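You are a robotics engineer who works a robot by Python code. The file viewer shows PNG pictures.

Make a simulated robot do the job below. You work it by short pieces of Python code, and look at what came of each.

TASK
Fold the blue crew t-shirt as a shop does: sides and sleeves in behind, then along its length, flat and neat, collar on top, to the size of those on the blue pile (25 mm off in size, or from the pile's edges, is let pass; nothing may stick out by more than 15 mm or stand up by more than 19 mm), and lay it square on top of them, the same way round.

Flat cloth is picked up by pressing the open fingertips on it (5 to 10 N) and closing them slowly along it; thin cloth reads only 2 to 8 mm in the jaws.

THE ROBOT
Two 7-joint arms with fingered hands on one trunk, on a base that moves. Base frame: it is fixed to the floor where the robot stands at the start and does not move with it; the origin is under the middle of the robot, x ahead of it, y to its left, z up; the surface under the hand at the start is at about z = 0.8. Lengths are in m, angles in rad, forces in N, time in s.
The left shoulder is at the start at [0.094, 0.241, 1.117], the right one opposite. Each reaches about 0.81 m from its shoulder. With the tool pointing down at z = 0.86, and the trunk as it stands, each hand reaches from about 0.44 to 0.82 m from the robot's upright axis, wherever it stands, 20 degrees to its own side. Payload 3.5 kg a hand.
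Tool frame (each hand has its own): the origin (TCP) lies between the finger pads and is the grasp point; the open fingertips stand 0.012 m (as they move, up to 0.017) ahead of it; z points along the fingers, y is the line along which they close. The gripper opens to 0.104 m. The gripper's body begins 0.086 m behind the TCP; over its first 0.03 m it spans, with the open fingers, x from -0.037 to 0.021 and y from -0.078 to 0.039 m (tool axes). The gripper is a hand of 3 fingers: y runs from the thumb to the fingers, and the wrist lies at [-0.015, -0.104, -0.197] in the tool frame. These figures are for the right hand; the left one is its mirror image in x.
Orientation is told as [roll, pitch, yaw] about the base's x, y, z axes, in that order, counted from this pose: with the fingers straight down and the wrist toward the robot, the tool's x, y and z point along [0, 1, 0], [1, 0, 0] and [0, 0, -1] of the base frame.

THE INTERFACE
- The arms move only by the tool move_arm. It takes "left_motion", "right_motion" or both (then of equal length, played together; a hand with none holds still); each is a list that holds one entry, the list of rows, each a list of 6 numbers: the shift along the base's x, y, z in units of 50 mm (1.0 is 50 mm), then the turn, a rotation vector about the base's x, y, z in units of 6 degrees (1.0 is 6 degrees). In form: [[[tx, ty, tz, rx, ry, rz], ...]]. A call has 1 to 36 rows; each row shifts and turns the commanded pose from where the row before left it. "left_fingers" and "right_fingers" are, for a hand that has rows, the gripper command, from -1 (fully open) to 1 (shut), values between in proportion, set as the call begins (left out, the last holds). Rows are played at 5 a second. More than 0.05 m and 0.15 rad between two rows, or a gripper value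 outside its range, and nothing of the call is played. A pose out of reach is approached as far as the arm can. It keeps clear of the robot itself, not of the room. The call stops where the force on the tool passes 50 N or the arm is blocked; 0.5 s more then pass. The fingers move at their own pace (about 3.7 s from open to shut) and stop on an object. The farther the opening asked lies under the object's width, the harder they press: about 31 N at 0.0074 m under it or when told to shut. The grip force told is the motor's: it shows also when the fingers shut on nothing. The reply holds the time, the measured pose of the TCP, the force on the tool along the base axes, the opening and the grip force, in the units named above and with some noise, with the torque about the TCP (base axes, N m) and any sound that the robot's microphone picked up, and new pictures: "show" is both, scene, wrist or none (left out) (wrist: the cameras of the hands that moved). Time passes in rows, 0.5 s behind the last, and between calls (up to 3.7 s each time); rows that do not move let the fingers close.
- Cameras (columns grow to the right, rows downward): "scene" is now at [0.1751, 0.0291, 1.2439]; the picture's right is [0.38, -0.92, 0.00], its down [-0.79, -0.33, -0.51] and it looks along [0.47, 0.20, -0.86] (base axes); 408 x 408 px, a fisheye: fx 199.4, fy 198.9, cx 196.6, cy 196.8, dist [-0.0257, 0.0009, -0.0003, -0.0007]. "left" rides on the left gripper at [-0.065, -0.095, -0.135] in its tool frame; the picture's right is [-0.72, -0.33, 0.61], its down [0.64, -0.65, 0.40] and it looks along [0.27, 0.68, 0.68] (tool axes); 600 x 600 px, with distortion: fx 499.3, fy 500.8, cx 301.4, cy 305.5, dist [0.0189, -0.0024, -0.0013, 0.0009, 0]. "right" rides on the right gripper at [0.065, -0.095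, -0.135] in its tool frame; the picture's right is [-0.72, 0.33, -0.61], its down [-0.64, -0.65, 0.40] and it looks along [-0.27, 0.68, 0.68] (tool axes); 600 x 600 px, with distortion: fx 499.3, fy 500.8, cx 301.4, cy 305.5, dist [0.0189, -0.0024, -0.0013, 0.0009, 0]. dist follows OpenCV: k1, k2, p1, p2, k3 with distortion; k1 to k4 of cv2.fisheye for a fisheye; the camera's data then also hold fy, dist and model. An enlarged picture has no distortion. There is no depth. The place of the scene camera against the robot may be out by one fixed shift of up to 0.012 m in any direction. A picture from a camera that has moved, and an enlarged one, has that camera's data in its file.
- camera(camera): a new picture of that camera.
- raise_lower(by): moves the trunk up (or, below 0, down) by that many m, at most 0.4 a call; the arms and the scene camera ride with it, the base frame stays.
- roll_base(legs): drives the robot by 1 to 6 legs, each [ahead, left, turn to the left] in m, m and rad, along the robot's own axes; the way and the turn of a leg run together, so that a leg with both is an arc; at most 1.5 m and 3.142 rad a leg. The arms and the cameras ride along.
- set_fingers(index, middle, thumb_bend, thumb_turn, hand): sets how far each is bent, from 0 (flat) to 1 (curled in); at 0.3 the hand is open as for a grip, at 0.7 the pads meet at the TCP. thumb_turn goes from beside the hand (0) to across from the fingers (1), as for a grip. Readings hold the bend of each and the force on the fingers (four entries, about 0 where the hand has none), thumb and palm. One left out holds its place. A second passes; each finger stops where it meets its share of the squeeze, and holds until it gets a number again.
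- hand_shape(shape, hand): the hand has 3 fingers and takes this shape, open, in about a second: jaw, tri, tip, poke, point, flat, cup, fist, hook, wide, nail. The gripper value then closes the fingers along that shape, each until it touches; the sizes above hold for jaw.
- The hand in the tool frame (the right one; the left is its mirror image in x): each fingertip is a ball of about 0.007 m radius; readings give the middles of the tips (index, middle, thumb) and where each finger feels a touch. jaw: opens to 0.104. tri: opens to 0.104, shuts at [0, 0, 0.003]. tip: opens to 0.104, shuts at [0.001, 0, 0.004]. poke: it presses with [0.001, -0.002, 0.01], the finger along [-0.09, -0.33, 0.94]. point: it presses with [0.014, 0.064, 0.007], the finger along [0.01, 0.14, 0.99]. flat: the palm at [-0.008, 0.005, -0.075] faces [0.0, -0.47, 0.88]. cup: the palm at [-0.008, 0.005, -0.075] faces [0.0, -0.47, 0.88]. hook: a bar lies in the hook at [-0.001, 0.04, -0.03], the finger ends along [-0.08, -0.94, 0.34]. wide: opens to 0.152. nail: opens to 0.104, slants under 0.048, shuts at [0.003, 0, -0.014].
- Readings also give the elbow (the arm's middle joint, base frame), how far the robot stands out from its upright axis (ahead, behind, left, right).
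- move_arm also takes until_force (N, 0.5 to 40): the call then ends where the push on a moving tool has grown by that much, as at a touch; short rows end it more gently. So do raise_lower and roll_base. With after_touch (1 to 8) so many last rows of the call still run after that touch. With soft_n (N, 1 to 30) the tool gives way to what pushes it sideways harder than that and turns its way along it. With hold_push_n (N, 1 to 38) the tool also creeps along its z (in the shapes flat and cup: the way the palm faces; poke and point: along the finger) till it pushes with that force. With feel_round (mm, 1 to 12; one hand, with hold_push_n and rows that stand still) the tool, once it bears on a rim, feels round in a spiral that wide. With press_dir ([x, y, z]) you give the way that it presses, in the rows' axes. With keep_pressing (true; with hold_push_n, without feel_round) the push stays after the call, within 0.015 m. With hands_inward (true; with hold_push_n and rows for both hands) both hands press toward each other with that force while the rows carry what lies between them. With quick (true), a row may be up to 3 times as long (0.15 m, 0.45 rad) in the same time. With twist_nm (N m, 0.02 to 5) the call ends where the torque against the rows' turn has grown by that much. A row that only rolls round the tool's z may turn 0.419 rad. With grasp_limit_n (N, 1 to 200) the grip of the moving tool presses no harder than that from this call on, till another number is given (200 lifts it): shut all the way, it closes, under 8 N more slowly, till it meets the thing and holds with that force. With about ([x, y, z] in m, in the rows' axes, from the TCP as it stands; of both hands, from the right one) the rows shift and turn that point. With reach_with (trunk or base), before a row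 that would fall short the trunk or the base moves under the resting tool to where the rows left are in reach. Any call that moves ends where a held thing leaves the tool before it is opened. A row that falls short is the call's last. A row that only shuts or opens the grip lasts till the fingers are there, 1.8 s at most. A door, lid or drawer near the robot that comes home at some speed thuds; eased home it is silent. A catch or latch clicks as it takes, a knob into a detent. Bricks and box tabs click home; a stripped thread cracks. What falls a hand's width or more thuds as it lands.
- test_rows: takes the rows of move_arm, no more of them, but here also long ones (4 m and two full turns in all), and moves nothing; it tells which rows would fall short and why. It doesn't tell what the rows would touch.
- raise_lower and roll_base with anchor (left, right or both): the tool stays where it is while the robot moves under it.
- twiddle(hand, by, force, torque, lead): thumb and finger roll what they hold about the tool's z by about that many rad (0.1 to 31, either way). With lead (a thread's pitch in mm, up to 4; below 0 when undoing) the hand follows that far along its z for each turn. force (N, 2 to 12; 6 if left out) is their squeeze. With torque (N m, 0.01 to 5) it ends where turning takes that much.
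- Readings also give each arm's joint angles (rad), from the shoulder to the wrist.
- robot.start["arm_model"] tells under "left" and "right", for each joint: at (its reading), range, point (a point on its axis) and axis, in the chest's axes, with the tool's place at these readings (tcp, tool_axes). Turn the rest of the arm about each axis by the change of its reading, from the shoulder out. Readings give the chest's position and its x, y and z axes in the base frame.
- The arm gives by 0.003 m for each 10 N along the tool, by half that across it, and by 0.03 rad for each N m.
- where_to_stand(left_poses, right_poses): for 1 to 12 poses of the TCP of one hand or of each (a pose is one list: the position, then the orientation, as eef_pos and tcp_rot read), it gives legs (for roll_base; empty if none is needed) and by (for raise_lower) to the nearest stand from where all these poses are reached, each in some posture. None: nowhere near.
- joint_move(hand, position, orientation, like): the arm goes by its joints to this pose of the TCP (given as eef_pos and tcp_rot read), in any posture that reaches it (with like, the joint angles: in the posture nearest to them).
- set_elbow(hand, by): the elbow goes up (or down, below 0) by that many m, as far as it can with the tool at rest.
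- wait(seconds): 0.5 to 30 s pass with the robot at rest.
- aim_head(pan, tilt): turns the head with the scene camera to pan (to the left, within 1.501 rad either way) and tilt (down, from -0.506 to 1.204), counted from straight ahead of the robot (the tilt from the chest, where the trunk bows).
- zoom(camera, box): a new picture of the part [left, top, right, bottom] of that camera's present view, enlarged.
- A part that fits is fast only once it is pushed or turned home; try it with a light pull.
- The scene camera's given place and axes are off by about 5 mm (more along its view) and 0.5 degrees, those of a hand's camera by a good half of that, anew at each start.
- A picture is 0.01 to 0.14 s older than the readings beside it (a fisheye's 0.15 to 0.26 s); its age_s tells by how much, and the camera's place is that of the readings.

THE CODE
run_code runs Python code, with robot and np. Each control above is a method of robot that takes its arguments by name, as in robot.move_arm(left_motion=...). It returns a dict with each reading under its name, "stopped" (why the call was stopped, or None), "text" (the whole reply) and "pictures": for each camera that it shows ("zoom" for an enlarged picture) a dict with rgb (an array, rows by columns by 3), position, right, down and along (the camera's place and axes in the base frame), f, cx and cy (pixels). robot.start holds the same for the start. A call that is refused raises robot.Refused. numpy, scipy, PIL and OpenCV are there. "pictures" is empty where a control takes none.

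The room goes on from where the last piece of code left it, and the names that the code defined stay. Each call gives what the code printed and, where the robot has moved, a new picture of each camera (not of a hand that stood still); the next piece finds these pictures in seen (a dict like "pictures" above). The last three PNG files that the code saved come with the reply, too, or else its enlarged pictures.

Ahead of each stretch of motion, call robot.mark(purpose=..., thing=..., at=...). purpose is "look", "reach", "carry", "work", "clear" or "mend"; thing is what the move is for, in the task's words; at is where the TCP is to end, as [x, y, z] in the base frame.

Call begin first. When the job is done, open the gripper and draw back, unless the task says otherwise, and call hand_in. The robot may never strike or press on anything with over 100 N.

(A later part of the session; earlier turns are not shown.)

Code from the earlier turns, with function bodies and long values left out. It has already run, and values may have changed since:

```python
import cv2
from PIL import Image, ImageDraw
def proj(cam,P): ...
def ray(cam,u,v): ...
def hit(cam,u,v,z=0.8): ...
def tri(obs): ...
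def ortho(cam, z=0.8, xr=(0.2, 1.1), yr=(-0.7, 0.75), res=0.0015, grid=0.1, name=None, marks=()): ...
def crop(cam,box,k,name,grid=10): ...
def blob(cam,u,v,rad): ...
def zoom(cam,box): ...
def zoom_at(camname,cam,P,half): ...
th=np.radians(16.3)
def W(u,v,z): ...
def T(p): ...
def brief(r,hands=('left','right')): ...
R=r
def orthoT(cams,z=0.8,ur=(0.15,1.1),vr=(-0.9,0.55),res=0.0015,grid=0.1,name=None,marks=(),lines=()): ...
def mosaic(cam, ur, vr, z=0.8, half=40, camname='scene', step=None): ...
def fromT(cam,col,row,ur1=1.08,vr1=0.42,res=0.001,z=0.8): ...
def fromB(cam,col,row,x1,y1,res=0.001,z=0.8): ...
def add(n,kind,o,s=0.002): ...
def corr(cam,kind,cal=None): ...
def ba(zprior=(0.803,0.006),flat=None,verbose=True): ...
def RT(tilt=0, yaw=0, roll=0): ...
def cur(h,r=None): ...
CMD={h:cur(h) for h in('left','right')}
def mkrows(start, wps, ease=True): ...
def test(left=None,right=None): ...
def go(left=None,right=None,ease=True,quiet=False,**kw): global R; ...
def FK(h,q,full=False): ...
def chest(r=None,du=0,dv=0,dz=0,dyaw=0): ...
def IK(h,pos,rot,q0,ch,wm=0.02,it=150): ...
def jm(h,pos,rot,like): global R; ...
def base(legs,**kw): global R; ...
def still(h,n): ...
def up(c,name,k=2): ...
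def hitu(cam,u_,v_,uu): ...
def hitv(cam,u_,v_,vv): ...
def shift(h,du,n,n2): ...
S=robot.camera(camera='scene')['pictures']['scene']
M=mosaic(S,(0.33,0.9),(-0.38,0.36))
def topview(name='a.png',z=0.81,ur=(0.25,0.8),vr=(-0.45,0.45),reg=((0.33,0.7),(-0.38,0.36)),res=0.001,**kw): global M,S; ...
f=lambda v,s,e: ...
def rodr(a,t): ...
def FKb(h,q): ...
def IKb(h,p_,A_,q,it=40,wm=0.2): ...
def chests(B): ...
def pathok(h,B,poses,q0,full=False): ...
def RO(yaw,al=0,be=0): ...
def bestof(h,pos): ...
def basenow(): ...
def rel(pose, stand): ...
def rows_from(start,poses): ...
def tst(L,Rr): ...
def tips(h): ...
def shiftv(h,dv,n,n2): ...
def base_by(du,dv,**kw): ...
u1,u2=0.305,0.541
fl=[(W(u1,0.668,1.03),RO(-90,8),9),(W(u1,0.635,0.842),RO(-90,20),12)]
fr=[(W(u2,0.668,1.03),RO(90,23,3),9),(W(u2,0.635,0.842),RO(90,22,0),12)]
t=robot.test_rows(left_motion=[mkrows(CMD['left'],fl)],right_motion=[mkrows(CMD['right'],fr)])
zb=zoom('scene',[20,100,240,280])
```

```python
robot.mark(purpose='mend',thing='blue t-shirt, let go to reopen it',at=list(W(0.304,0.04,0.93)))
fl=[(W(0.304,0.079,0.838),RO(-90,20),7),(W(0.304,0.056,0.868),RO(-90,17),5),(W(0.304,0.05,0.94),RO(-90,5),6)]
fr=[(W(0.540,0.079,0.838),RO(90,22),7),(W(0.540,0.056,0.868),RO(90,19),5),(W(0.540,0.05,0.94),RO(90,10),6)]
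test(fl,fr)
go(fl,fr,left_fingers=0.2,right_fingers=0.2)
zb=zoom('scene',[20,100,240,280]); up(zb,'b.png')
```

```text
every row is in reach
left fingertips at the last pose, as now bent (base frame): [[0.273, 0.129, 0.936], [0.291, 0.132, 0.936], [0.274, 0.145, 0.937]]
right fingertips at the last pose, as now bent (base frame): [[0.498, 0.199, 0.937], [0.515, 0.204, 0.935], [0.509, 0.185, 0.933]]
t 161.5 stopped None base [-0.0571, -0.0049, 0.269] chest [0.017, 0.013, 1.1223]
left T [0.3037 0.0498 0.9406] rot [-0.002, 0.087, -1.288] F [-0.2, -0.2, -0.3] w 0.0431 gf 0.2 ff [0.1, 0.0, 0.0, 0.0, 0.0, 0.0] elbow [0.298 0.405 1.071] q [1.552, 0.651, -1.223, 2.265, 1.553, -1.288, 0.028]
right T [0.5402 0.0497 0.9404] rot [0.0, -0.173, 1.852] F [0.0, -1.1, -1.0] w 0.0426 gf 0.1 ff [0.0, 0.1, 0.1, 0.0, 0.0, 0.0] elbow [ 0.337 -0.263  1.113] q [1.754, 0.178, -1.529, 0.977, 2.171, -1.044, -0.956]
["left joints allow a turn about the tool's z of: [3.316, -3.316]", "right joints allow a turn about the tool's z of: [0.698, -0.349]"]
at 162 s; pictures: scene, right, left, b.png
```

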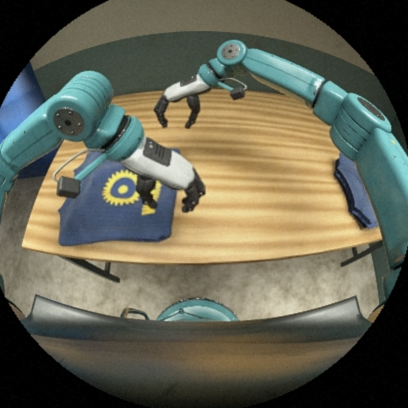

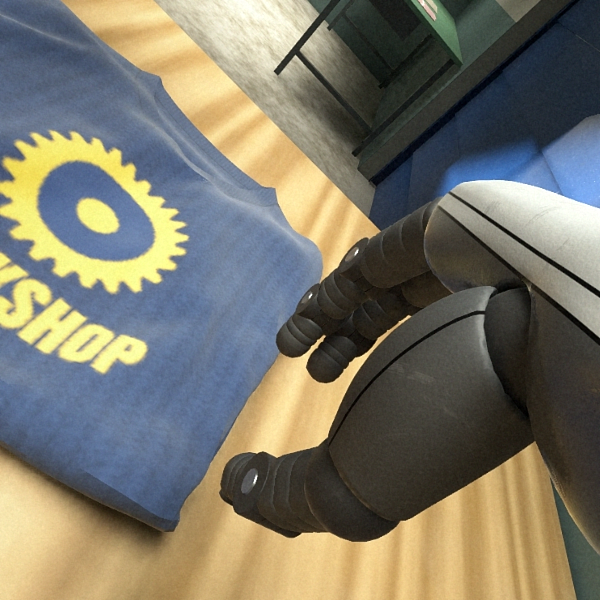

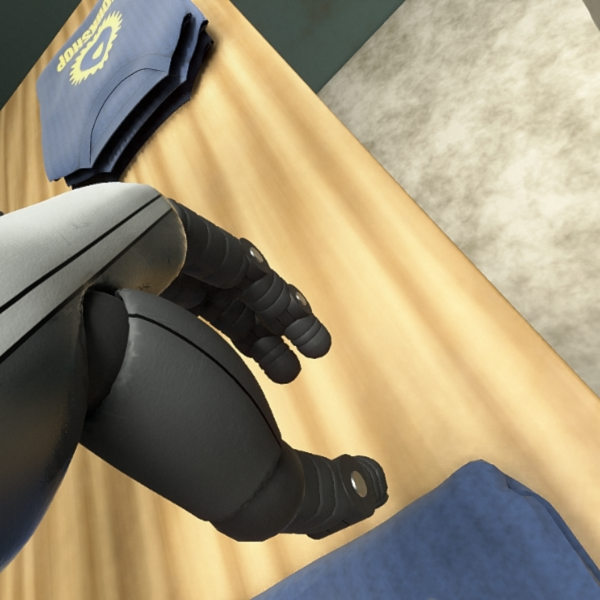

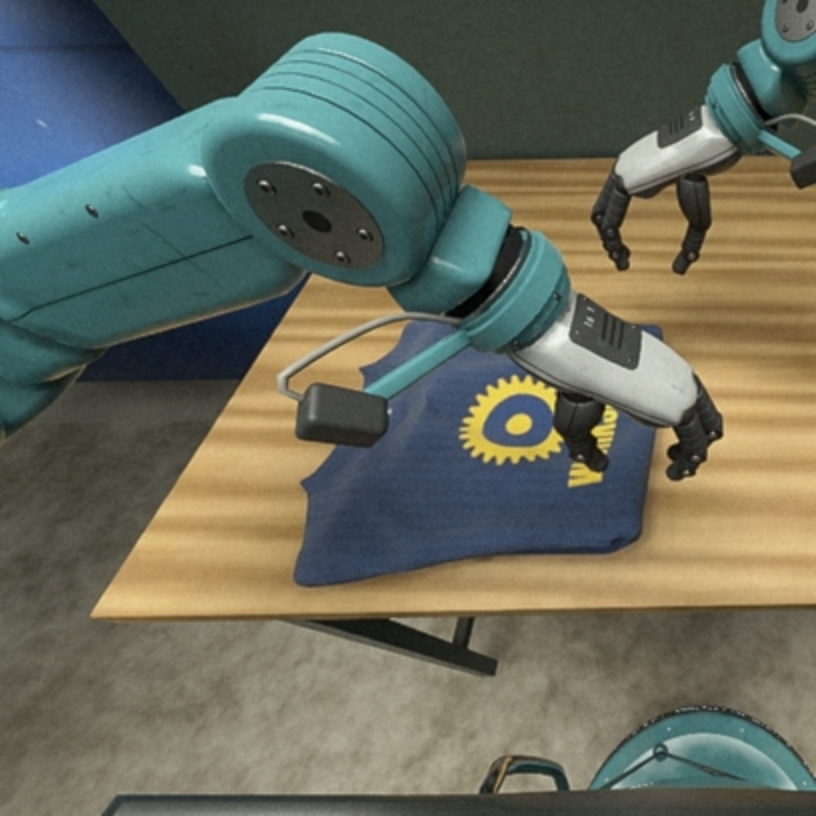

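```python
R7=seen['right']
topview('a.png',z=0.82,ur=(0.2,0.7),vr=(-0.05,0.6),reg=((0.22,0.62),(0.05,0.5)),res=0.0007)
S7=[S]+M
orthoT([corr(R7,'right')],z=0.82,name='b.png',ur=(0.2,0.7),vr=(-0.05,0.6),res=0.0007,grid=0.05)
zr=zoom('right',[80,20,340,280]); up(zr,'c.png',1.3)
```

```text
at 162 s; pictures: a.png, b.png, c.png
```

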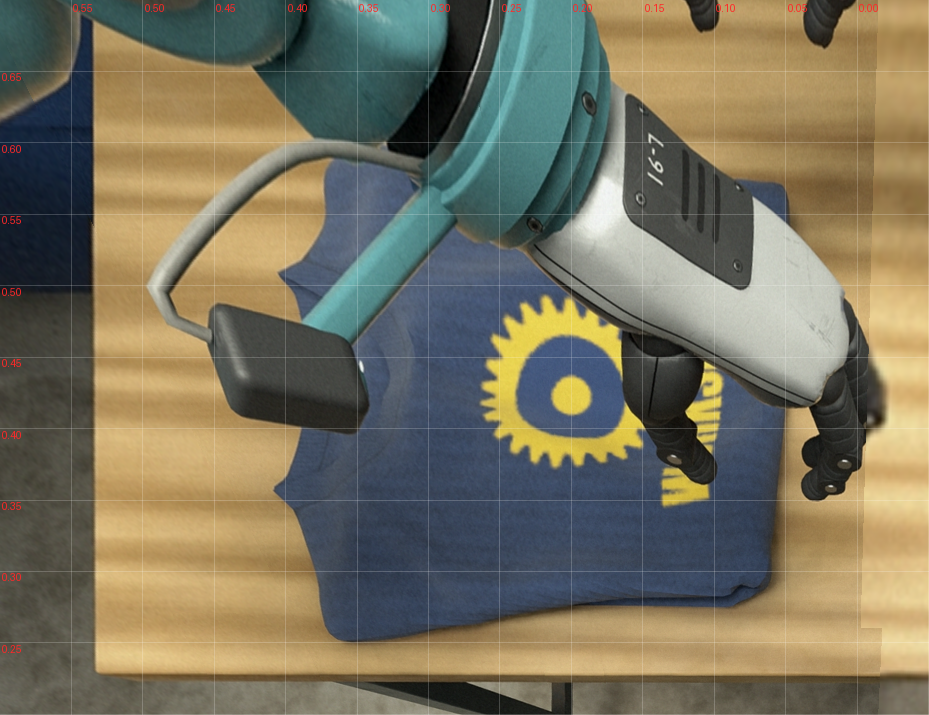

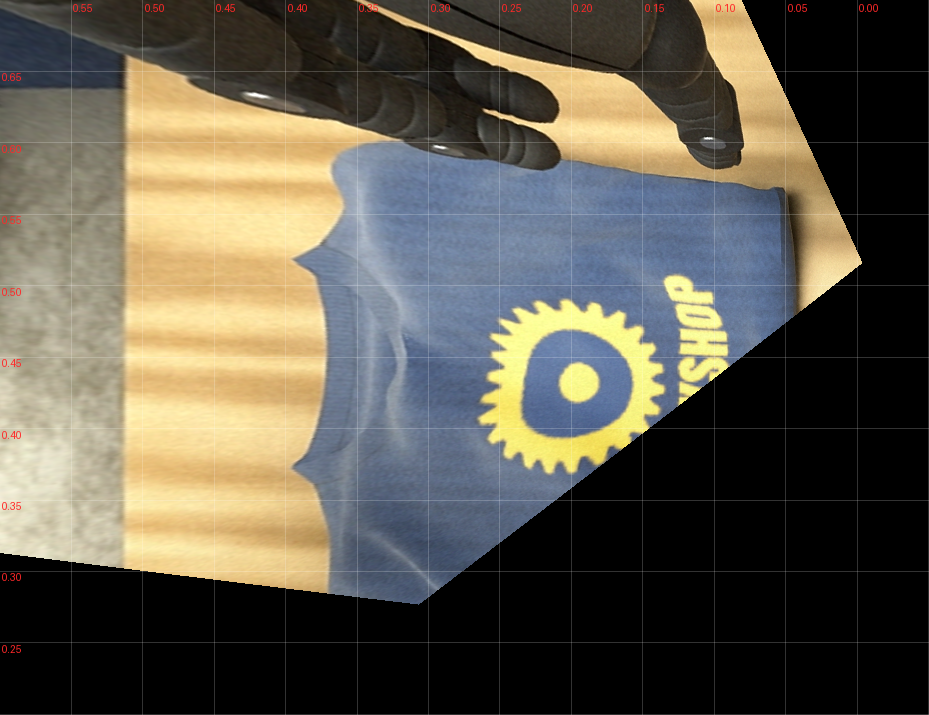

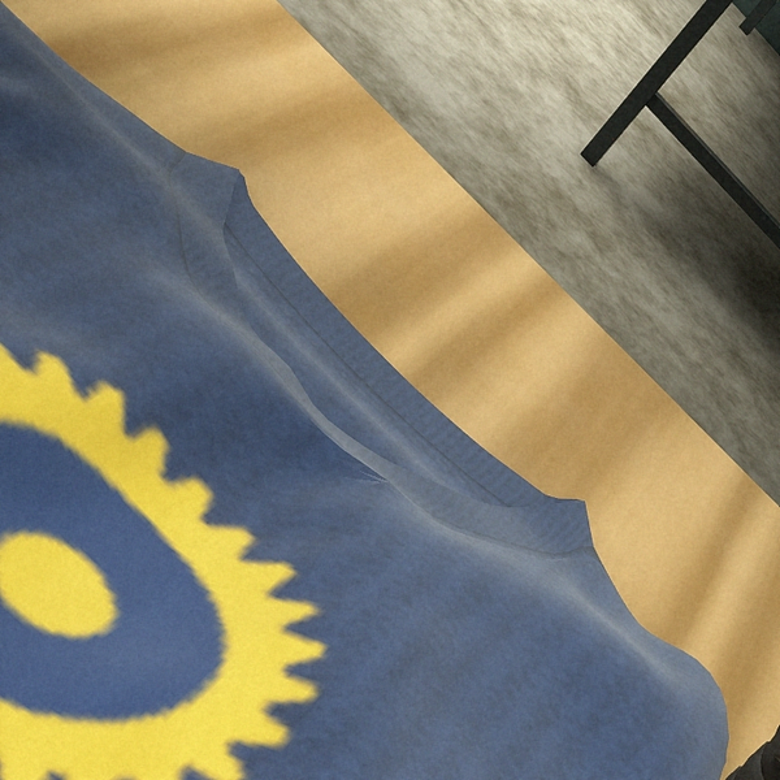

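```python
c=corr(R7,'right'); cs=corr(S7[0],'scene')
def sc_obs(col,row,z=0.82,ur1=0.7,vr1=0.6,res=0.0007):
    P=W(ur1-row*res,vr1-col*res,z); return (cs,*proj(cs,P))
zrc=corr(zr,'right')
for n,a,b_ in(('neckN',(274,490),(241,171)),('neckF',(278,272),(584,502))):
    p,e=tri([sc_obs(*a),(zrc,b_[0]/1.3,b_[1]/1.3)]); print(n,T(p).round(4),np.round(e,4))
robot.mark(purpose='mend',thing='blue t-shirt, neck points, to reopen the collar half',at=list(W(0.35,0.385,0.814)))
b,hd=basenow(); print(T(b),hd-th)
stand=(-0.10,0.29,0)
L_=[(W(0.35,0.385,0.90),RO(0)),(W(0.35,0.385,0.815),RO(0)),(W(0.35,0.25,0.97),RO(0,10)),(W(0.35,0.08,1.10),RO(0,20))]
R_=[(W(0.526,0.385,0.90),RO(0)),(W(0.526,0.385,0.815),RO(0)),(W(0.526,0.25,0.97),RO(0,10)),(W(0.526,0.08,1.10),RO(0,20))]
st2=(-0.10,-0.05,0)
L2_=[(W(0.35,0.08,1.10),RO(0,20)),(W(0.35,-0.1,0.98),RO(0,30)),(W(0.35,-0.29,0.845),RO(0,35))]
R2_=[(W(0.526,0.08,1.10),RO(0,20)),(W(0.526,-0.1,0.98),RO(0,30)),(W(0.526,-0.29,0.845),RO(0,35))]
print(tst([rel(p,stand) for p in L_]+[rel(p,st2) for p in L2_],[rel(p,stand) for p in R_]+[rel(p,st2) for p in R2_]))
```

```text
neckN [0.3667 0.4247 0.8044] [0.0012 0.0012]
neckF [0.5212 0.4175 0.8079] [0.0004 0.0004]
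[-0.05402534  0.0088797   0.        ] -0.015859701470524235
left hand would fall short: row 4, 5, 7 (row 4: joint 2 at its end (1 is at the shoulder); short by 0.082 m and 0.07 rad; no clear posture reaches the last pose from here
at 162 s; pictures: scene
```

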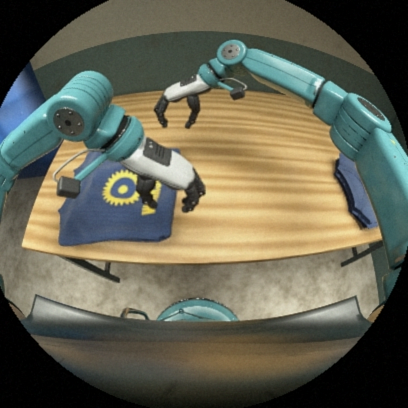

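```python
for stand in[(-0.02,0.31,0),(-0.02,0.33,0)]:
    st2=(stand[0],stand[1]-0.33,0)
    def seq(u_,u2_,yaw,al):
        a=[(W(u_,0.424,0.84),RO(yaw)),(W(u_,0.424,0.815),RO(yaw)),(W(u_,0.505,0.815),RO(yaw)),(W(u2_,0.43,0.815),RO(yaw)),(W(u2_,0.36,0.92),RO(yaw,al*.3)),(W(u2_,0.27,1.06),RO(yaw,al*.6))]
        b_=[(W(u2_,-0.14,0.95),RO(yaw,al*.8)),(W(u2_,-0.215,0.835),RO(yaw,al)),(W(u2_,-0.235,0.88),RO(yaw,al*.7))]
        return [rel(p,stand) for p in a]+[rel(p,st2) for p in b_]
    print(stand,tst(seq(0.364,0.335,-90,18),seq(0.519,0.55,90,22)))
```

```text
(-0.02, 0.31, 0) every row is in reach
(-0.02, 0.33, 0) every row is in reach
at 162 s; pictures: scene
```

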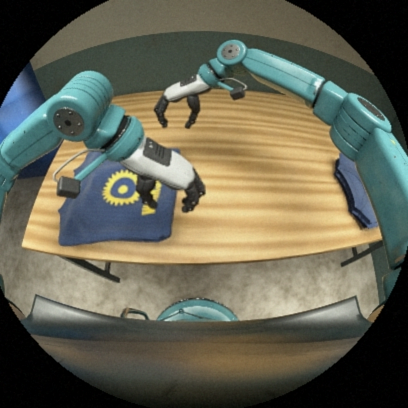

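```python
base_by(0.034,0.31,square=True)
fl=[(W(0.362,0.424,0.88),RO(-90),7),(W(0.364,0.424,0.838),RO(-90),5)]
fr=[(W(0.522,0.424,0.88),RO(90),7),(W(0.519,0.424,0.838),RO(90),5)]
test(fl,fr)
go(fl,fr)
def cam(n): return robot.camera(camera=n)['pictures'][n]
topview('a.png',z=0.808,ur=(0.2,0.7),vr=(-0.05,0.6),reg=((0.22,0.62),(0.05,0.5)),res=0.0007,marks=tips('left')+tips('right'))
orthoT([corr(cam('left'),'left')],z=0.807,name='b.png',ur=(0.2,0.7),vr=(-0.05,0.6),res=0.0007,grid=0.05,marks=tips('left')+tips('right'))
```

```text
t 163.9 stopped None base [-0.1088, 0.3018, 0.275] chest [-0.0407, 0.3235, 1.1223]
left T [0.335  0.3669 0.9402] rot [-0.002, 0.089, -1.276] F [0.4, 0.1, -0.9] w 0.0431 gf 0.1 ff [0.1, 0.0, 0.0, 0.1, 0.0, 0.1] elbow [0.326 0.722 1.071] q [1.552, 0.651, -1.223, 2.265, 1.552, -1.288, 0.028]
right T [0.5715 0.3693 0.9402] rot [0.0, -0.173, 1.862] F [0.0, -0.9, -0.5] w 0.0426 gf 0.0 ff [0.0, 0.0, 0.0, 0.0, 0.0, 0.1] elbow [0.372 0.054 1.113] q [1.754, 0.178, -1.529, 0.977, 2.171, -1.042, -0.956]
every row is in reach
left fingertips at the last pose, as now bent (base frame): [[0.232, 0.48, 0.834], [0.249, 0.485, 0.834], [0.222, 0.537, 0.835]]
right fingertips at the last pose, as now bent (base frame): [[0.365, 0.578, 0.834], [0.382, 0.582, 0.834], [0.387, 0.525, 0.835]]
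t 166.6 stopped None base [-0.1089, 0.3023, 0.275] chest [-0.0408, 0.3238, 1.1224]
left T [0.3636 0.4244 0.8376] rot [0.004, 0.004, -1.286] F [0.1, 0.3, 0.1] w 0.0431 gf 0.1 ff [0.1, 0.0, 0.0, 0.0, 0.0, 0.1] elbow [0.259 0.781 1.02 ] q [1.248, 0.901, -1.264, 2.187, 1.471, -1.054, -0.396]
right T [0.519  0.4243 0.8378] rot [0.005, -0.004, 1.86] F [0.2, -0.5, 0.6] w 0.0426 gf 0.1 ff [0.0, 0.0, 0.0, 0.0, 0.0, 0.0] elbow [0.371 0.099 1.086] q [1.684, 0.031, -1.728, 1.063, 1.997, -0.859, -0.735]
["left joints allow a turn about the tool's z of: [3.142, -1.047]", "right joints allow a turn about the tool's z of: [0.349, -0.349]"]
at 167 s; pictures: scene, right, left, a.png, b.png
```

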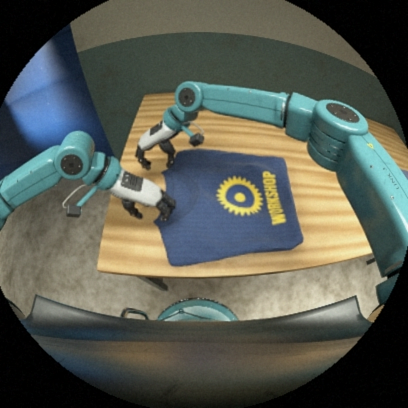

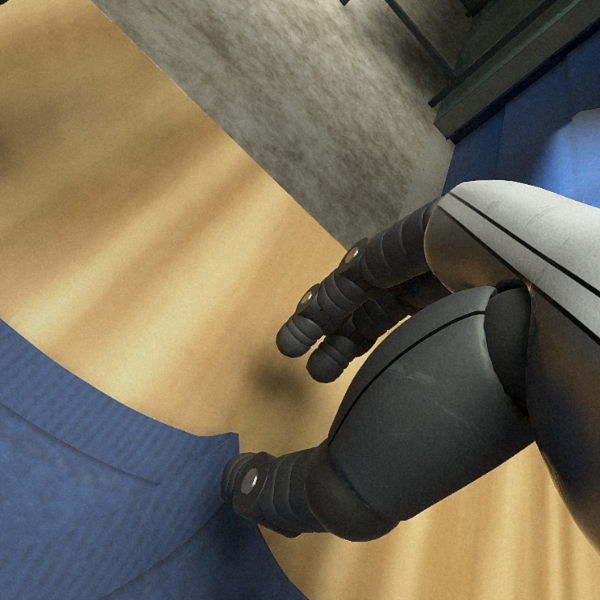

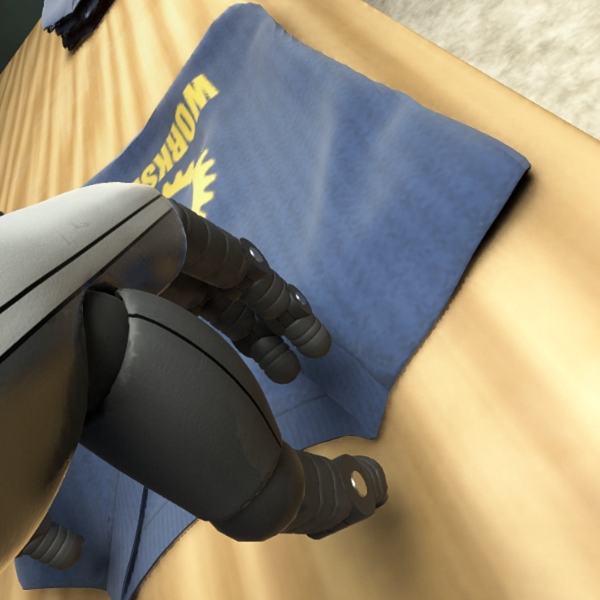

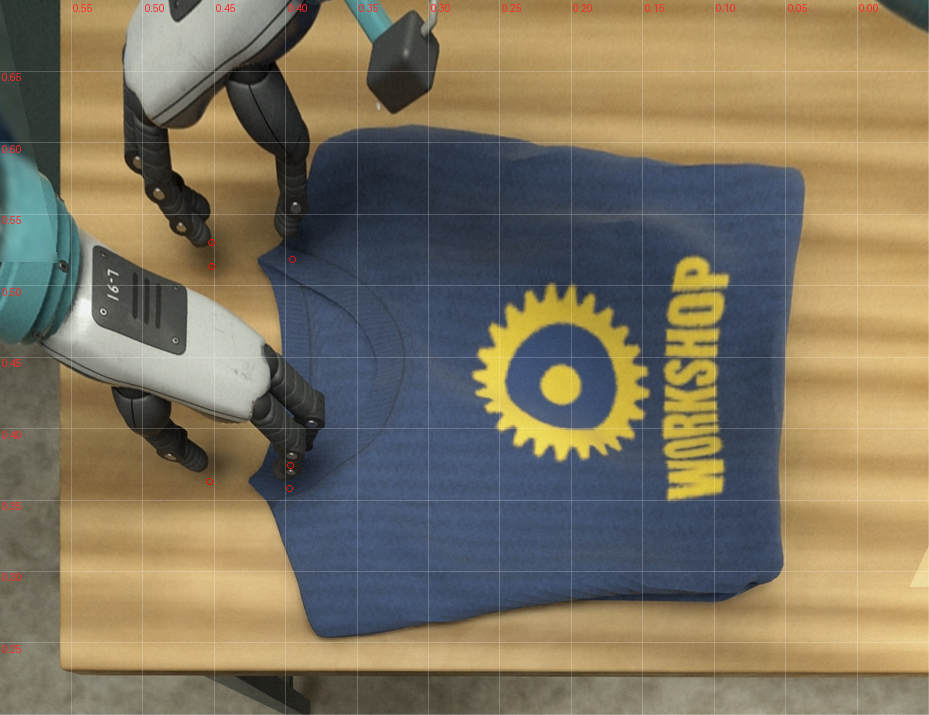

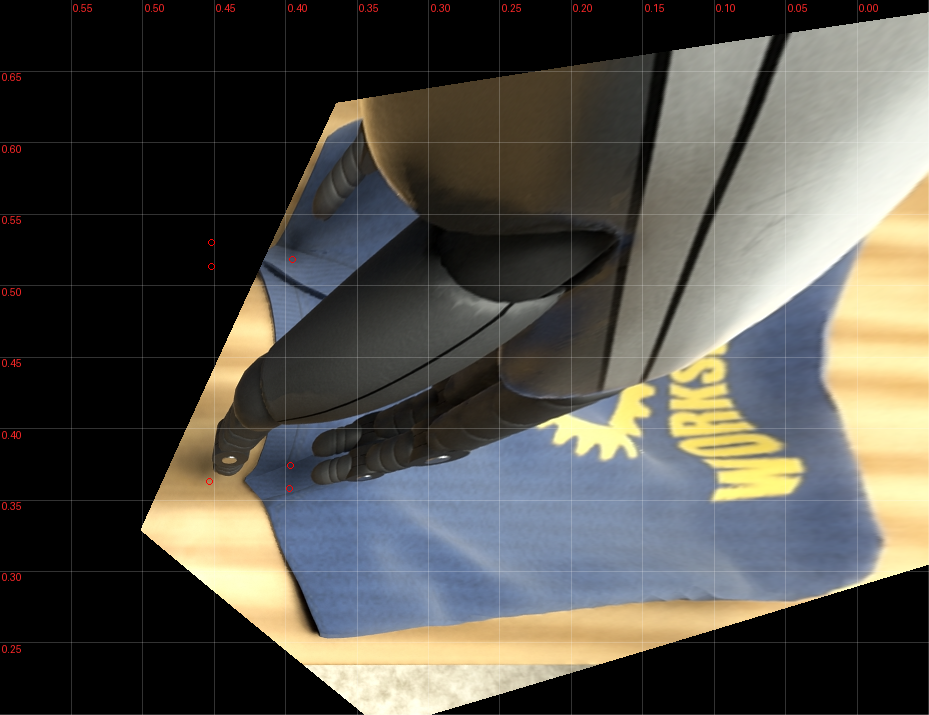

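```python
robot.mark(purpose='mend',thing='blue t-shirt, stroke the collar off the hem',at=list(W(0.364,0.504,0.814)))
go(still('left',9),still('right',9),hold_push_n=5)
go(shiftv('left',0.08,12,1),shiftv('right',0.08,12,1),hold_push_n=5)
topview('a.png',z=0.808,ur=(0.2,0.7),vr=(-0.05,0.6),reg=((0.22,0.62),(0.05,0.52)),res=0.0007,marks=tips('left')+tips('right'))
```

```text
t 168.8 stopped None base [-0.1089, 0.3023, 0.275] chest [-0.0408, 0.3238, 1.1224]
left T [0.3638 0.4246 0.82  ] rot [0.005, 0.004, -1.286] F [-0.2, -0.1, 0.0] w 0.0431 gf 0.0 ff [0.1, 0.1, 0.0, 0.1, 0.0, 0.0] elbow [0.255 0.78  1.013] q [1.211, 0.897, -1.283, 2.166, 1.438, -1.026, -0.421]
right T [0.5193 0.4242 0.8205] rot [0.004, -0.004, 1.86] F [0.8, -0.4, 0.5] w 0.0426 gf 0.0 ff [0.1, 0.0, 0.1, 0.1, 0.1, 0.1] elbow [0.369 0.101 1.075] q [1.648, 0.023, -1.73, 1.037, 1.981, -0.845, -0.759]
["left joints allow a turn about the tool's z of: [3.142, -1.745]", "right joints allow a turn about the tool's z of: [0.349, -0.349]"]
t 171.9 stopped None base [-0.1089, 0.3023, 0.275] chest [-0.0414, 0.3232, 1.1225]
left T [0.364  0.5041 0.8133] rot [0.0, -0.005, -1.285] F [-0.2, -1.3, 3.4] w 0.042 gf 0.0 ff [0.0, 0.0, 0.1, 0.0, 0.0, 0.1] elbow [0.202 0.824 1.036] q [1.14, 1.136, -1.223, 2.142, 1.646, -0.99, -0.733]
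right T [0.519  0.5038 0.8137] rot [0.002, 0.002, 1.859] F [0.8, -3.1, 6.1] w 0.0412 gf 0.0 ff [0.0, 0.1, 0.0, 0.1, 0.0, 0.1] elbow [0.34  0.206 1.061] q [1.574, -0.333, -1.653, 0.541, 1.981, -0.939, -0.89]
["left joints allow a turn about the tool's z of: [3.142, -1.047]", "right joints allow a turn about the tool's z of: [0.349, 0.0]"]
at 172 s; pictures: scene, right, left, a.png
```

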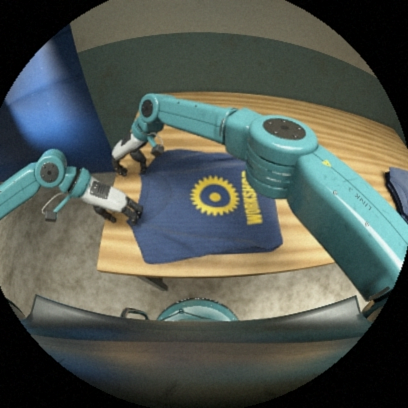

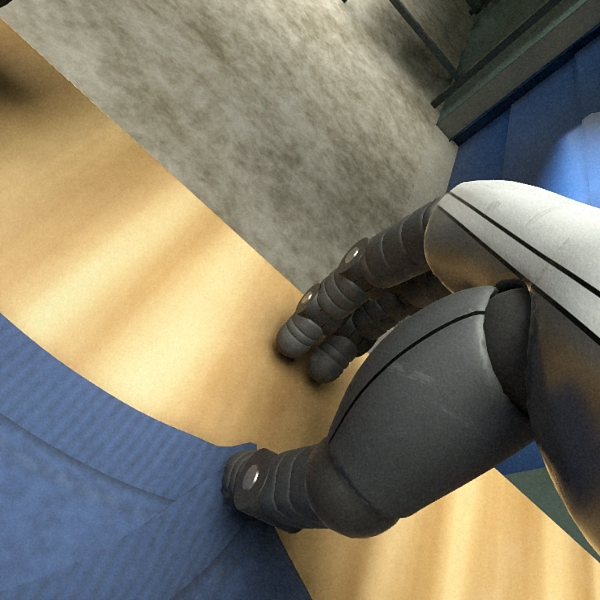

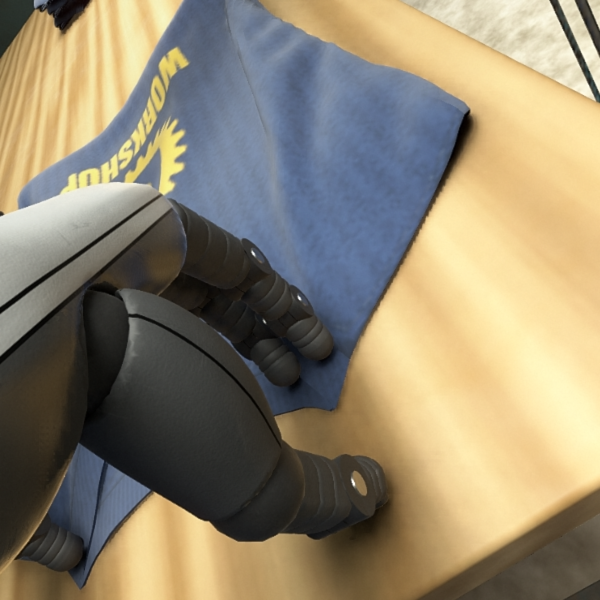

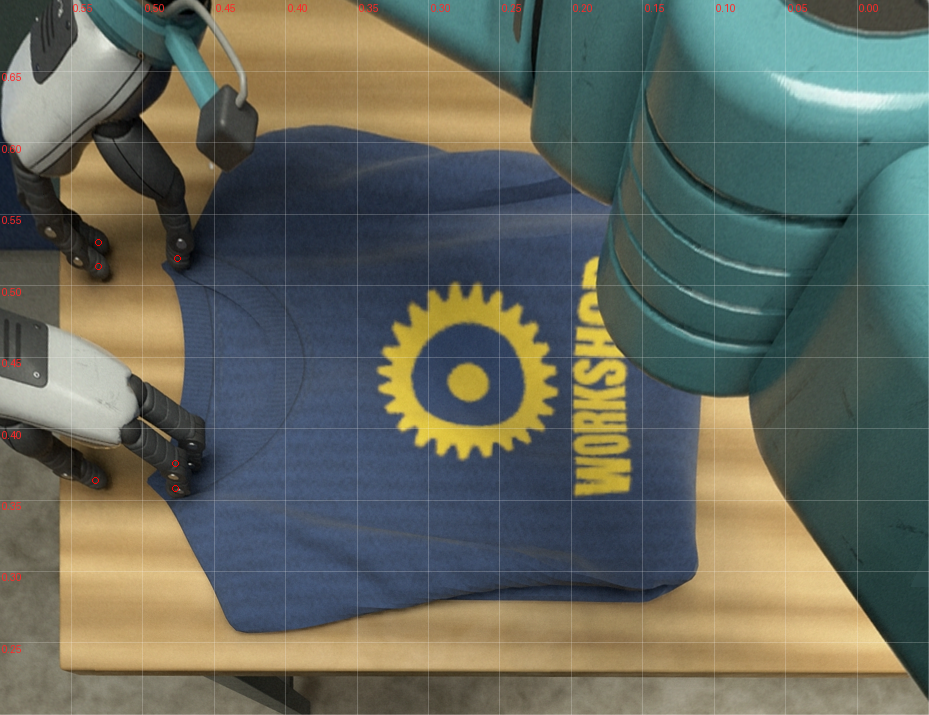

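```python
L8=seen['left'];R8=seen['right']
zl=zoom('left',[260,80,520,440])
def stretch(c,name,k=1.3,lo=1,hi=99.5,gam=0.6):
    im=c['rgb'].astype(float); g=cv2.GaussianBlur(im,(0,0),1.2); out=np.clip((g/255)**gam,0,1)
    Image.fromarray((out*255).astype(np.uint8)).resize((int(im.shape[1]*k),int(im.shape[0]*k)),Image.BICUBIC).save(name)
stretch(zl,'a.png')
def shade(cams,name,z,ur,vr,res=0.0007,sig=2.5,marks=()):
    im=orthoT(cams,z=z,ur=ur,vr=vr,res=res).astype(float); blue=(im[...,2]>im[...,0]*1.15)&(im[...,2]>30)
    g=im.sum(2); m=blue.astype(float)
    gs=cv2.GaussianBlur(g*m,(0,0),sig)/np.maximum(cv2.GaussianBlur(m,(0,0),sig),1e-3); gl=cv2.GaussianBlur(g*m,(0,0),40)/np.maximum(cv2.GaussianBlur(m,(0,0),40),1e-3)
    o=np.clip(128+700*(gs/np.maximum(gl,1)-1),0,255); out=im.copy(); out[blue]=o[blue][:,None]
    I=Image.fromarray(out.astype(np.uint8)); D=ImageDraw.Draw(I,'RGBA')
    for gx in np.arange(np.ceil(ur[0]/.05)*.05,ur[1],.05): rr=(ur[1]-gx)/res; D.line([(0,rr),(8,rr)],fill=(255,0,0,255)); D.text((10,rr-5),f'{gx:.2f}',fill=(255,40,40,255))
    for gy in np.arange(np.ceil(vr[0]/.05)*.05,vr[1],.05): c=(vr[1]-gy)/res; D.line([(c,0),(c,8)],fill=(255,0,0,255)); D.text((c-10,10),f'{gy:.2f}',fill=(255,40,40,255))
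    for m_ in marks:
        rr=(ur[1]-m_[0])/res;c=(vr[1]-m_[1])/res; D.ellipse([c-3,rr-3,c+3,rr+3],outline=(255,0,0,255))
    I.save(name)
shade([corr(c,'scene') for c in [S]+M],'b.png',0.808,(0.2,0.7),(0.05,0.6),marks=tips('left')+tips('right'))
shade([corr(L8,'left')],'c.png',0.808,(0.2,0.7),(0.05,0.6),marks=tips('left')+tips('right'))
```

```text
at 172 s; pictures: a.png, b.png, c.png
```

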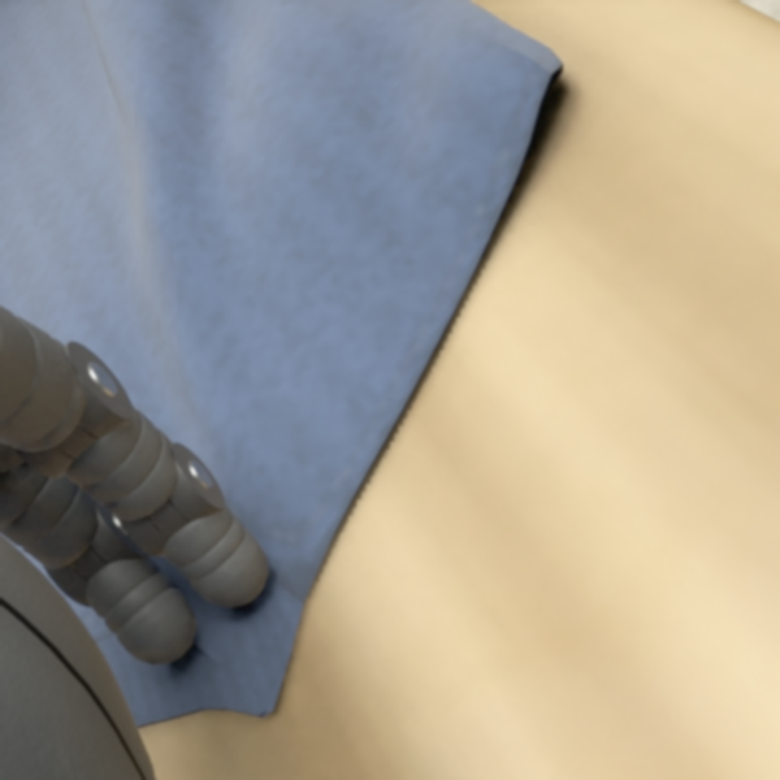

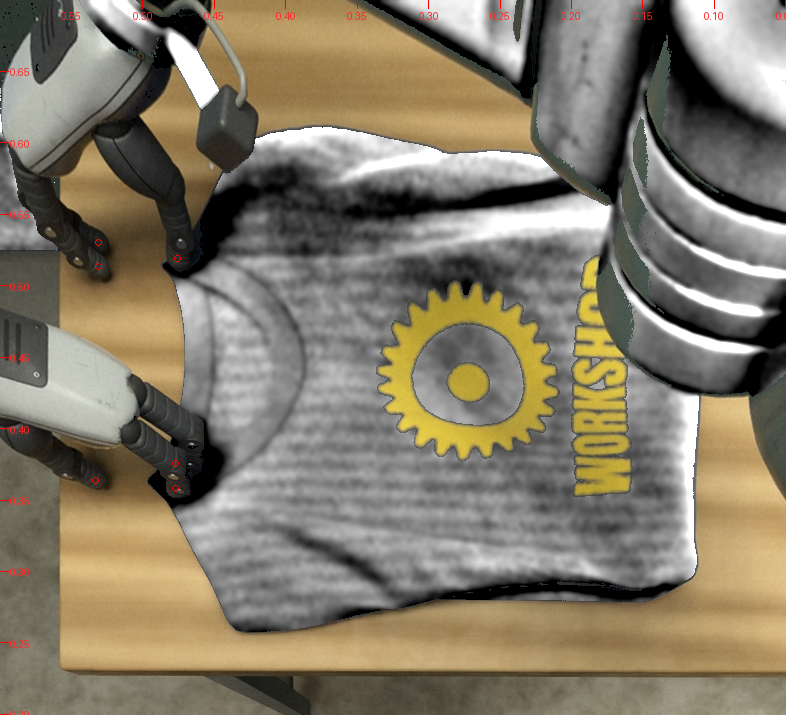

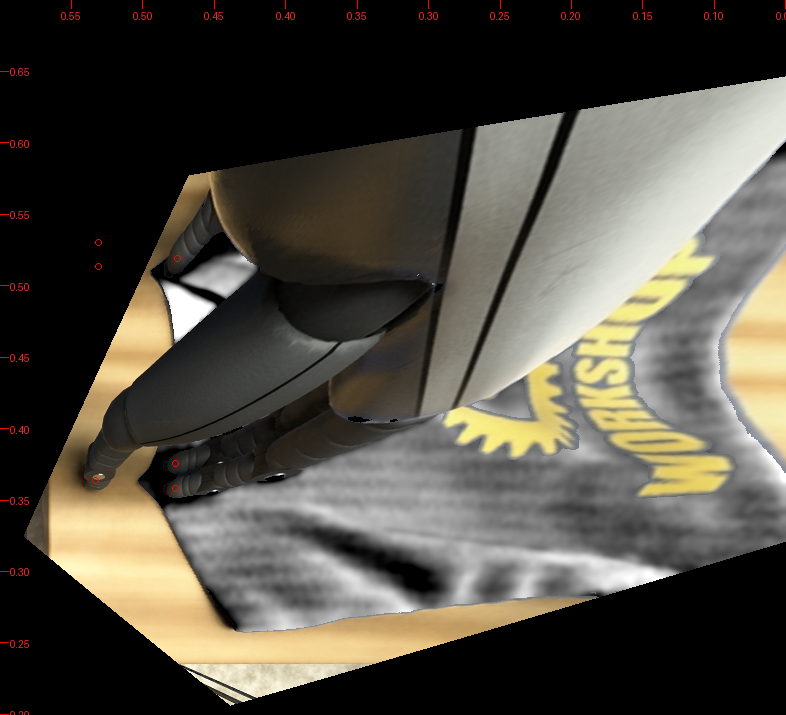

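```python
robot.mark(purpose='mend',thing='blue t-shirt, pinch the neck points',at=list(W(0.364,0.458,0.814)))
fl=[(W(0.364,0.504,0.832),RO(-90),3),(W(0.364,0.458,0.836),RO(-90),5),(W(0.364,0.458,0.823),RO(-90),3)]
fr=[(W(0.519,0.504,0.832),RO(90),3),(W(0.512,0.453,0.836),RO(90),5),(W(0.512,0.453,0.823),RO(90),3)]
go([fl[0]],[fr[0]],quiet=True)
go(fl[1:],fr[1:],left_fingers=0.37,right_fingers=0.37)
go(still('left',6),still('right',6),hold_push_n=7)
print(np.round(tips('left'),4),np.round(tips('right'),4))
```

```text
t 175.0 stopped None base [-0.1089, 0.3023, 0.275] chest [-0.0405, 0.3239, 1.1214]
left T [0.3641 0.4581 0.8213] rot [-0.002, 0.0, -1.286] F [-0.2, -0.6, 0.2] w 0.0331 gf 0.1 ff [0.1, 0.0, 0.0, 0.0, 0.1, 0.1] elbow [0.233 0.801 1.021] q [1.178, 1.0, -1.232, 2.171, 1.531, -1.026, -0.539]
right T [0.5123 0.453  0.8203] rot [0.0, 0.0, 1.85] F [0.9, -0.6, 0.3] w 0.0304 gf 0.0 ff [0.1, 0.0, 0.0, 0.1, 0.0, 0.1] elbow [0.366 0.124 1.063] q [1.6, -0.054, -1.646, 0.986, 1.855, -0.88, -0.686]
["left joints allow a turn about the tool's z of: [3.142, -1.047]", "right joints allow a turn about the tool's z of: [0.349, -0.349]"]
t 176.7 stopped None base [-0.1089, 0.3023, 0.275] chest [-0.0411, 0.3234, 1.1216]
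left T [0.3638 0.4574 0.8137] rot [0.003, 0.002, -1.286] F [0.3, -0.5, 8.5] w 0.0305 gf 0.1 ff [0.0, 0.1, 0.1, 0.1, 0.0, 0.0] elbow [0.232 0.8   1.017] q [1.162, 0.995, -1.241, 2.162, 1.508, -1.014, -0.545]
right T [0.5124 0.4536 0.8136] rot [-0.002, -0.002, 1.85] F [0.6, -1.6, 5.7] w 0.0348 gf 11.2 ff [0.1, 0.1, 0.0, 0.0, 0.1, 0.0] elbow [0.364 0.127 1.058] q [1.585, -0.059, -1.644, 0.97, 1.848, -0.873, -0.7]
["left joints allow a turn about the tool's z of: [3.142, -1.047]", "right joints allow a turn about the tool's z of: [0.349, -0.349]"]
[[0.3576 0.4341 0.81  ]
 [0.3745 0.4345 0.8103]
 [0.3635 0.4813 0.811 ]] [[0.5067 0.4765 0.8103]
 [0.5236 0.477  0.8094]
 [0.5119 0.4289 0.8118]]
at 177 s; pictures: scene, right, left
```

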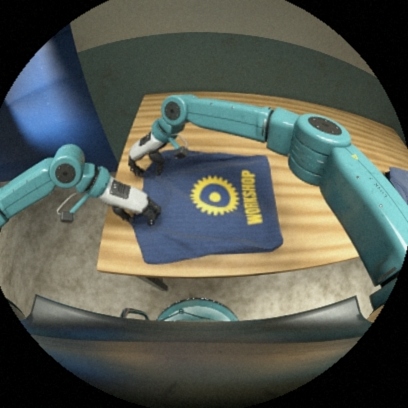

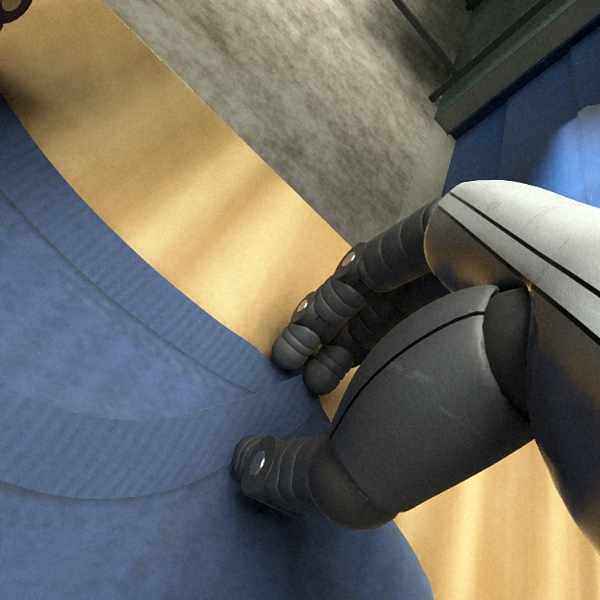

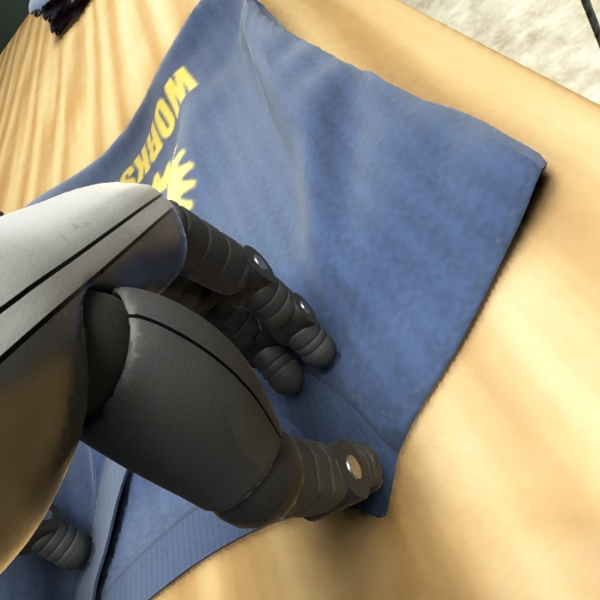

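```python
go(still('left',8),still('right',8),hold_push_n=7,left_fingers=1.0,right_fingers=1.0)
print(R['left_fingertips'],R['right_fingertips'])
robot.mark(purpose='mend',thing='blue t-shirt, turn the collar half back',at=list(W(0.364,-0.21,0.835)))
fl=[(W(0.364,0.452,0.835),RO(-90),3),(W(0.363,0.39,0.915),RO(-90,3),7)]
fr=[(W(0.5124,0.448,0.835),RO(90),3),(W(0.514,0.386,0.915),RO(90,7),7)]
go(fl,fr)
zb=zoom('scene',[90,100,300,280]); up(zb,'b.png')
```

```text
t 179.2 stopped stopped in row 1 (right hand): the held thing left the tool; the commanded pose is now the measured one base [-0.1112, 0.2999, 0.284] chest [-0.041, 0.3236, 1.1215]
left T [0.3634 0.4565 0.815 ] rot [0.003, 0.0, -1.286] F [0.2, -0.8, 1.7] w 0.0 gf 0.0 ff [0.0, 0.0, 0.0, 0.0, 0.0, 0.1] elbow [0.233 0.8   1.017] q [1.162, 0.995, -1.237, 2.166, 1.508, -1.014, -0.541]
right T [0.5129 0.4544 0.8133] rot [-0.002, -0.004, 1.85] F [0.3, -0.3, 6.3] w 0.0 gf 0.0 ff [0.0, 0.1, 0.0, 0.0, 0.1, 0.1] elbow [0.364 0.128 1.057] q [1.581, -0.063, -1.641, 0.963, 1.848, -0.876, -0.703]
["left joints allow a turn about the tool's z of: [3.142, -1.047]", "right joints allow a turn about the tool's z of: [0.349, -0.349]", 'stopped in row 1 (right hand): the held thing left the tool; the commanded pose is now the measured one']
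[[-0.006, 0.011, 0.0037], [0.011, 0.008, 0.0048], [0.0006, -0.0087, 0.0041]] [[0.0055, 0.0082, 0.004], [-0.0109, 0.0057, 0.003], [-0.0001, -0.0028, 0.0019]]
t 181.8 stopped None base [-0.1112, 0.2998, 0.284] chest [-0.0405, 0.3239, 1.1214]
left T [0.3642 0.3903 0.9139] rot [-0.002, 0.049, -1.285] F [0.5, 0.3, 0.1] w 0.0 gf 6.7 ff [0.1, 0.0, 0.0, 0.0, 0.0, 0.0] elbow [0.303 0.745 1.044] q [1.422, 0.738, -1.173, 2.196, 1.55, -1.257, -0.178]
right T [0.5134 0.3859 0.9119] rot [0.0, -0.121, 1.855] F [0.2, -0.5, 0.5] w 0.0 gf 3.4 ff [0.0, 0.1, 0.0, 0.1, 0.0, 0.0] elbow [0.368 0.029 1.095] q [1.696, 0.264, -1.518, 1.333, 1.922, -0.93, -0.653]
["left joints allow a turn about the tool's z of: [3.142, -2.618]", "right joints allow a turn about the tool's z of: [1.396, -0.873]"]
at 182 s; pictures: scene, right, left, b.png
```

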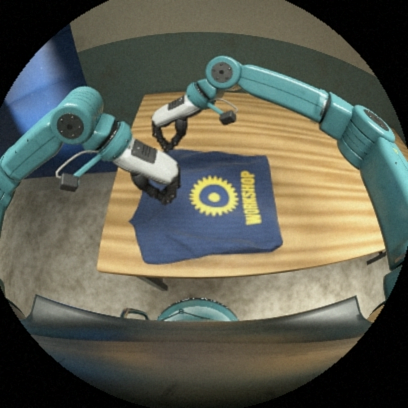

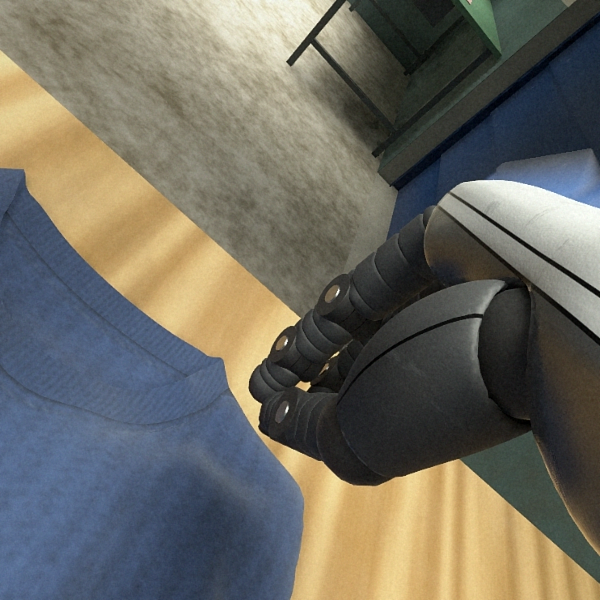

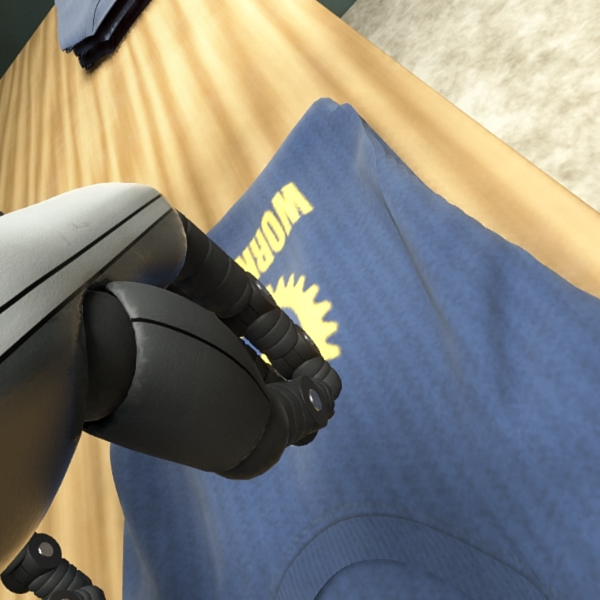

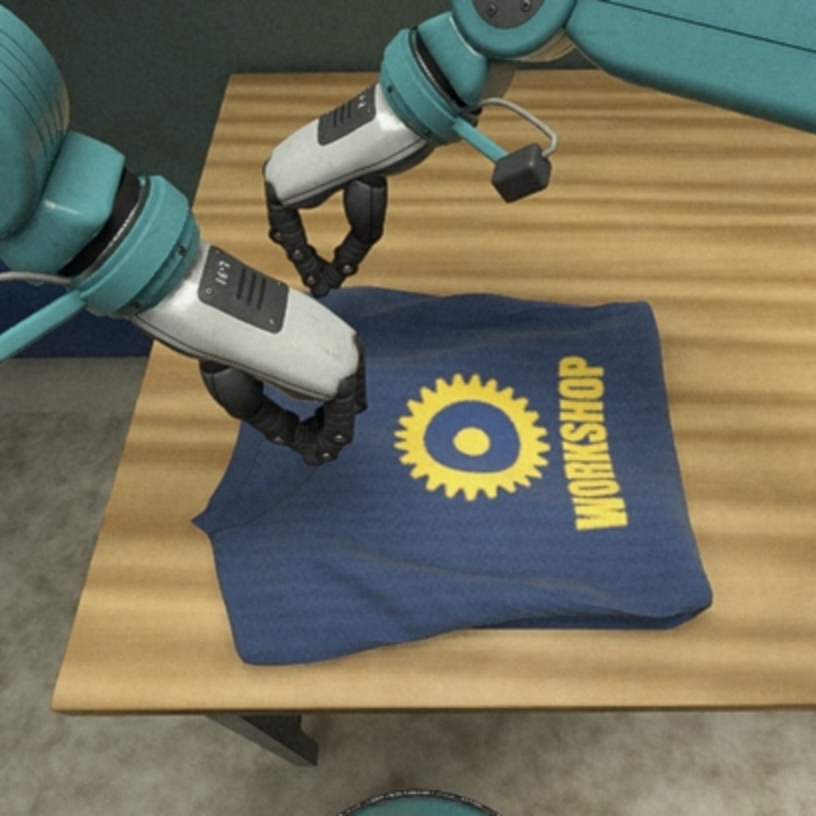

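```python
L9=seen['left'];R9=seen['right']
topview('a.png',z=0.806,ur=(0.2,0.7),vr=(0.05,0.6),reg=((0.22,0.62),(0.08,0.52)),res=0.0007)
orthoT([corr(R9,'right')],z=0.806,name='b.png',ur=(0.3,0.65),vr=(0.3,0.56),res=0.0004,grid=0.02)
shade([corr(R9,'right')],'c.png',0.808,(0.3,0.65),(0.3,0.56),res=0.0004,sig=5)
```

```text
at 182 s; pictures: a.png, b.png, c.png
```

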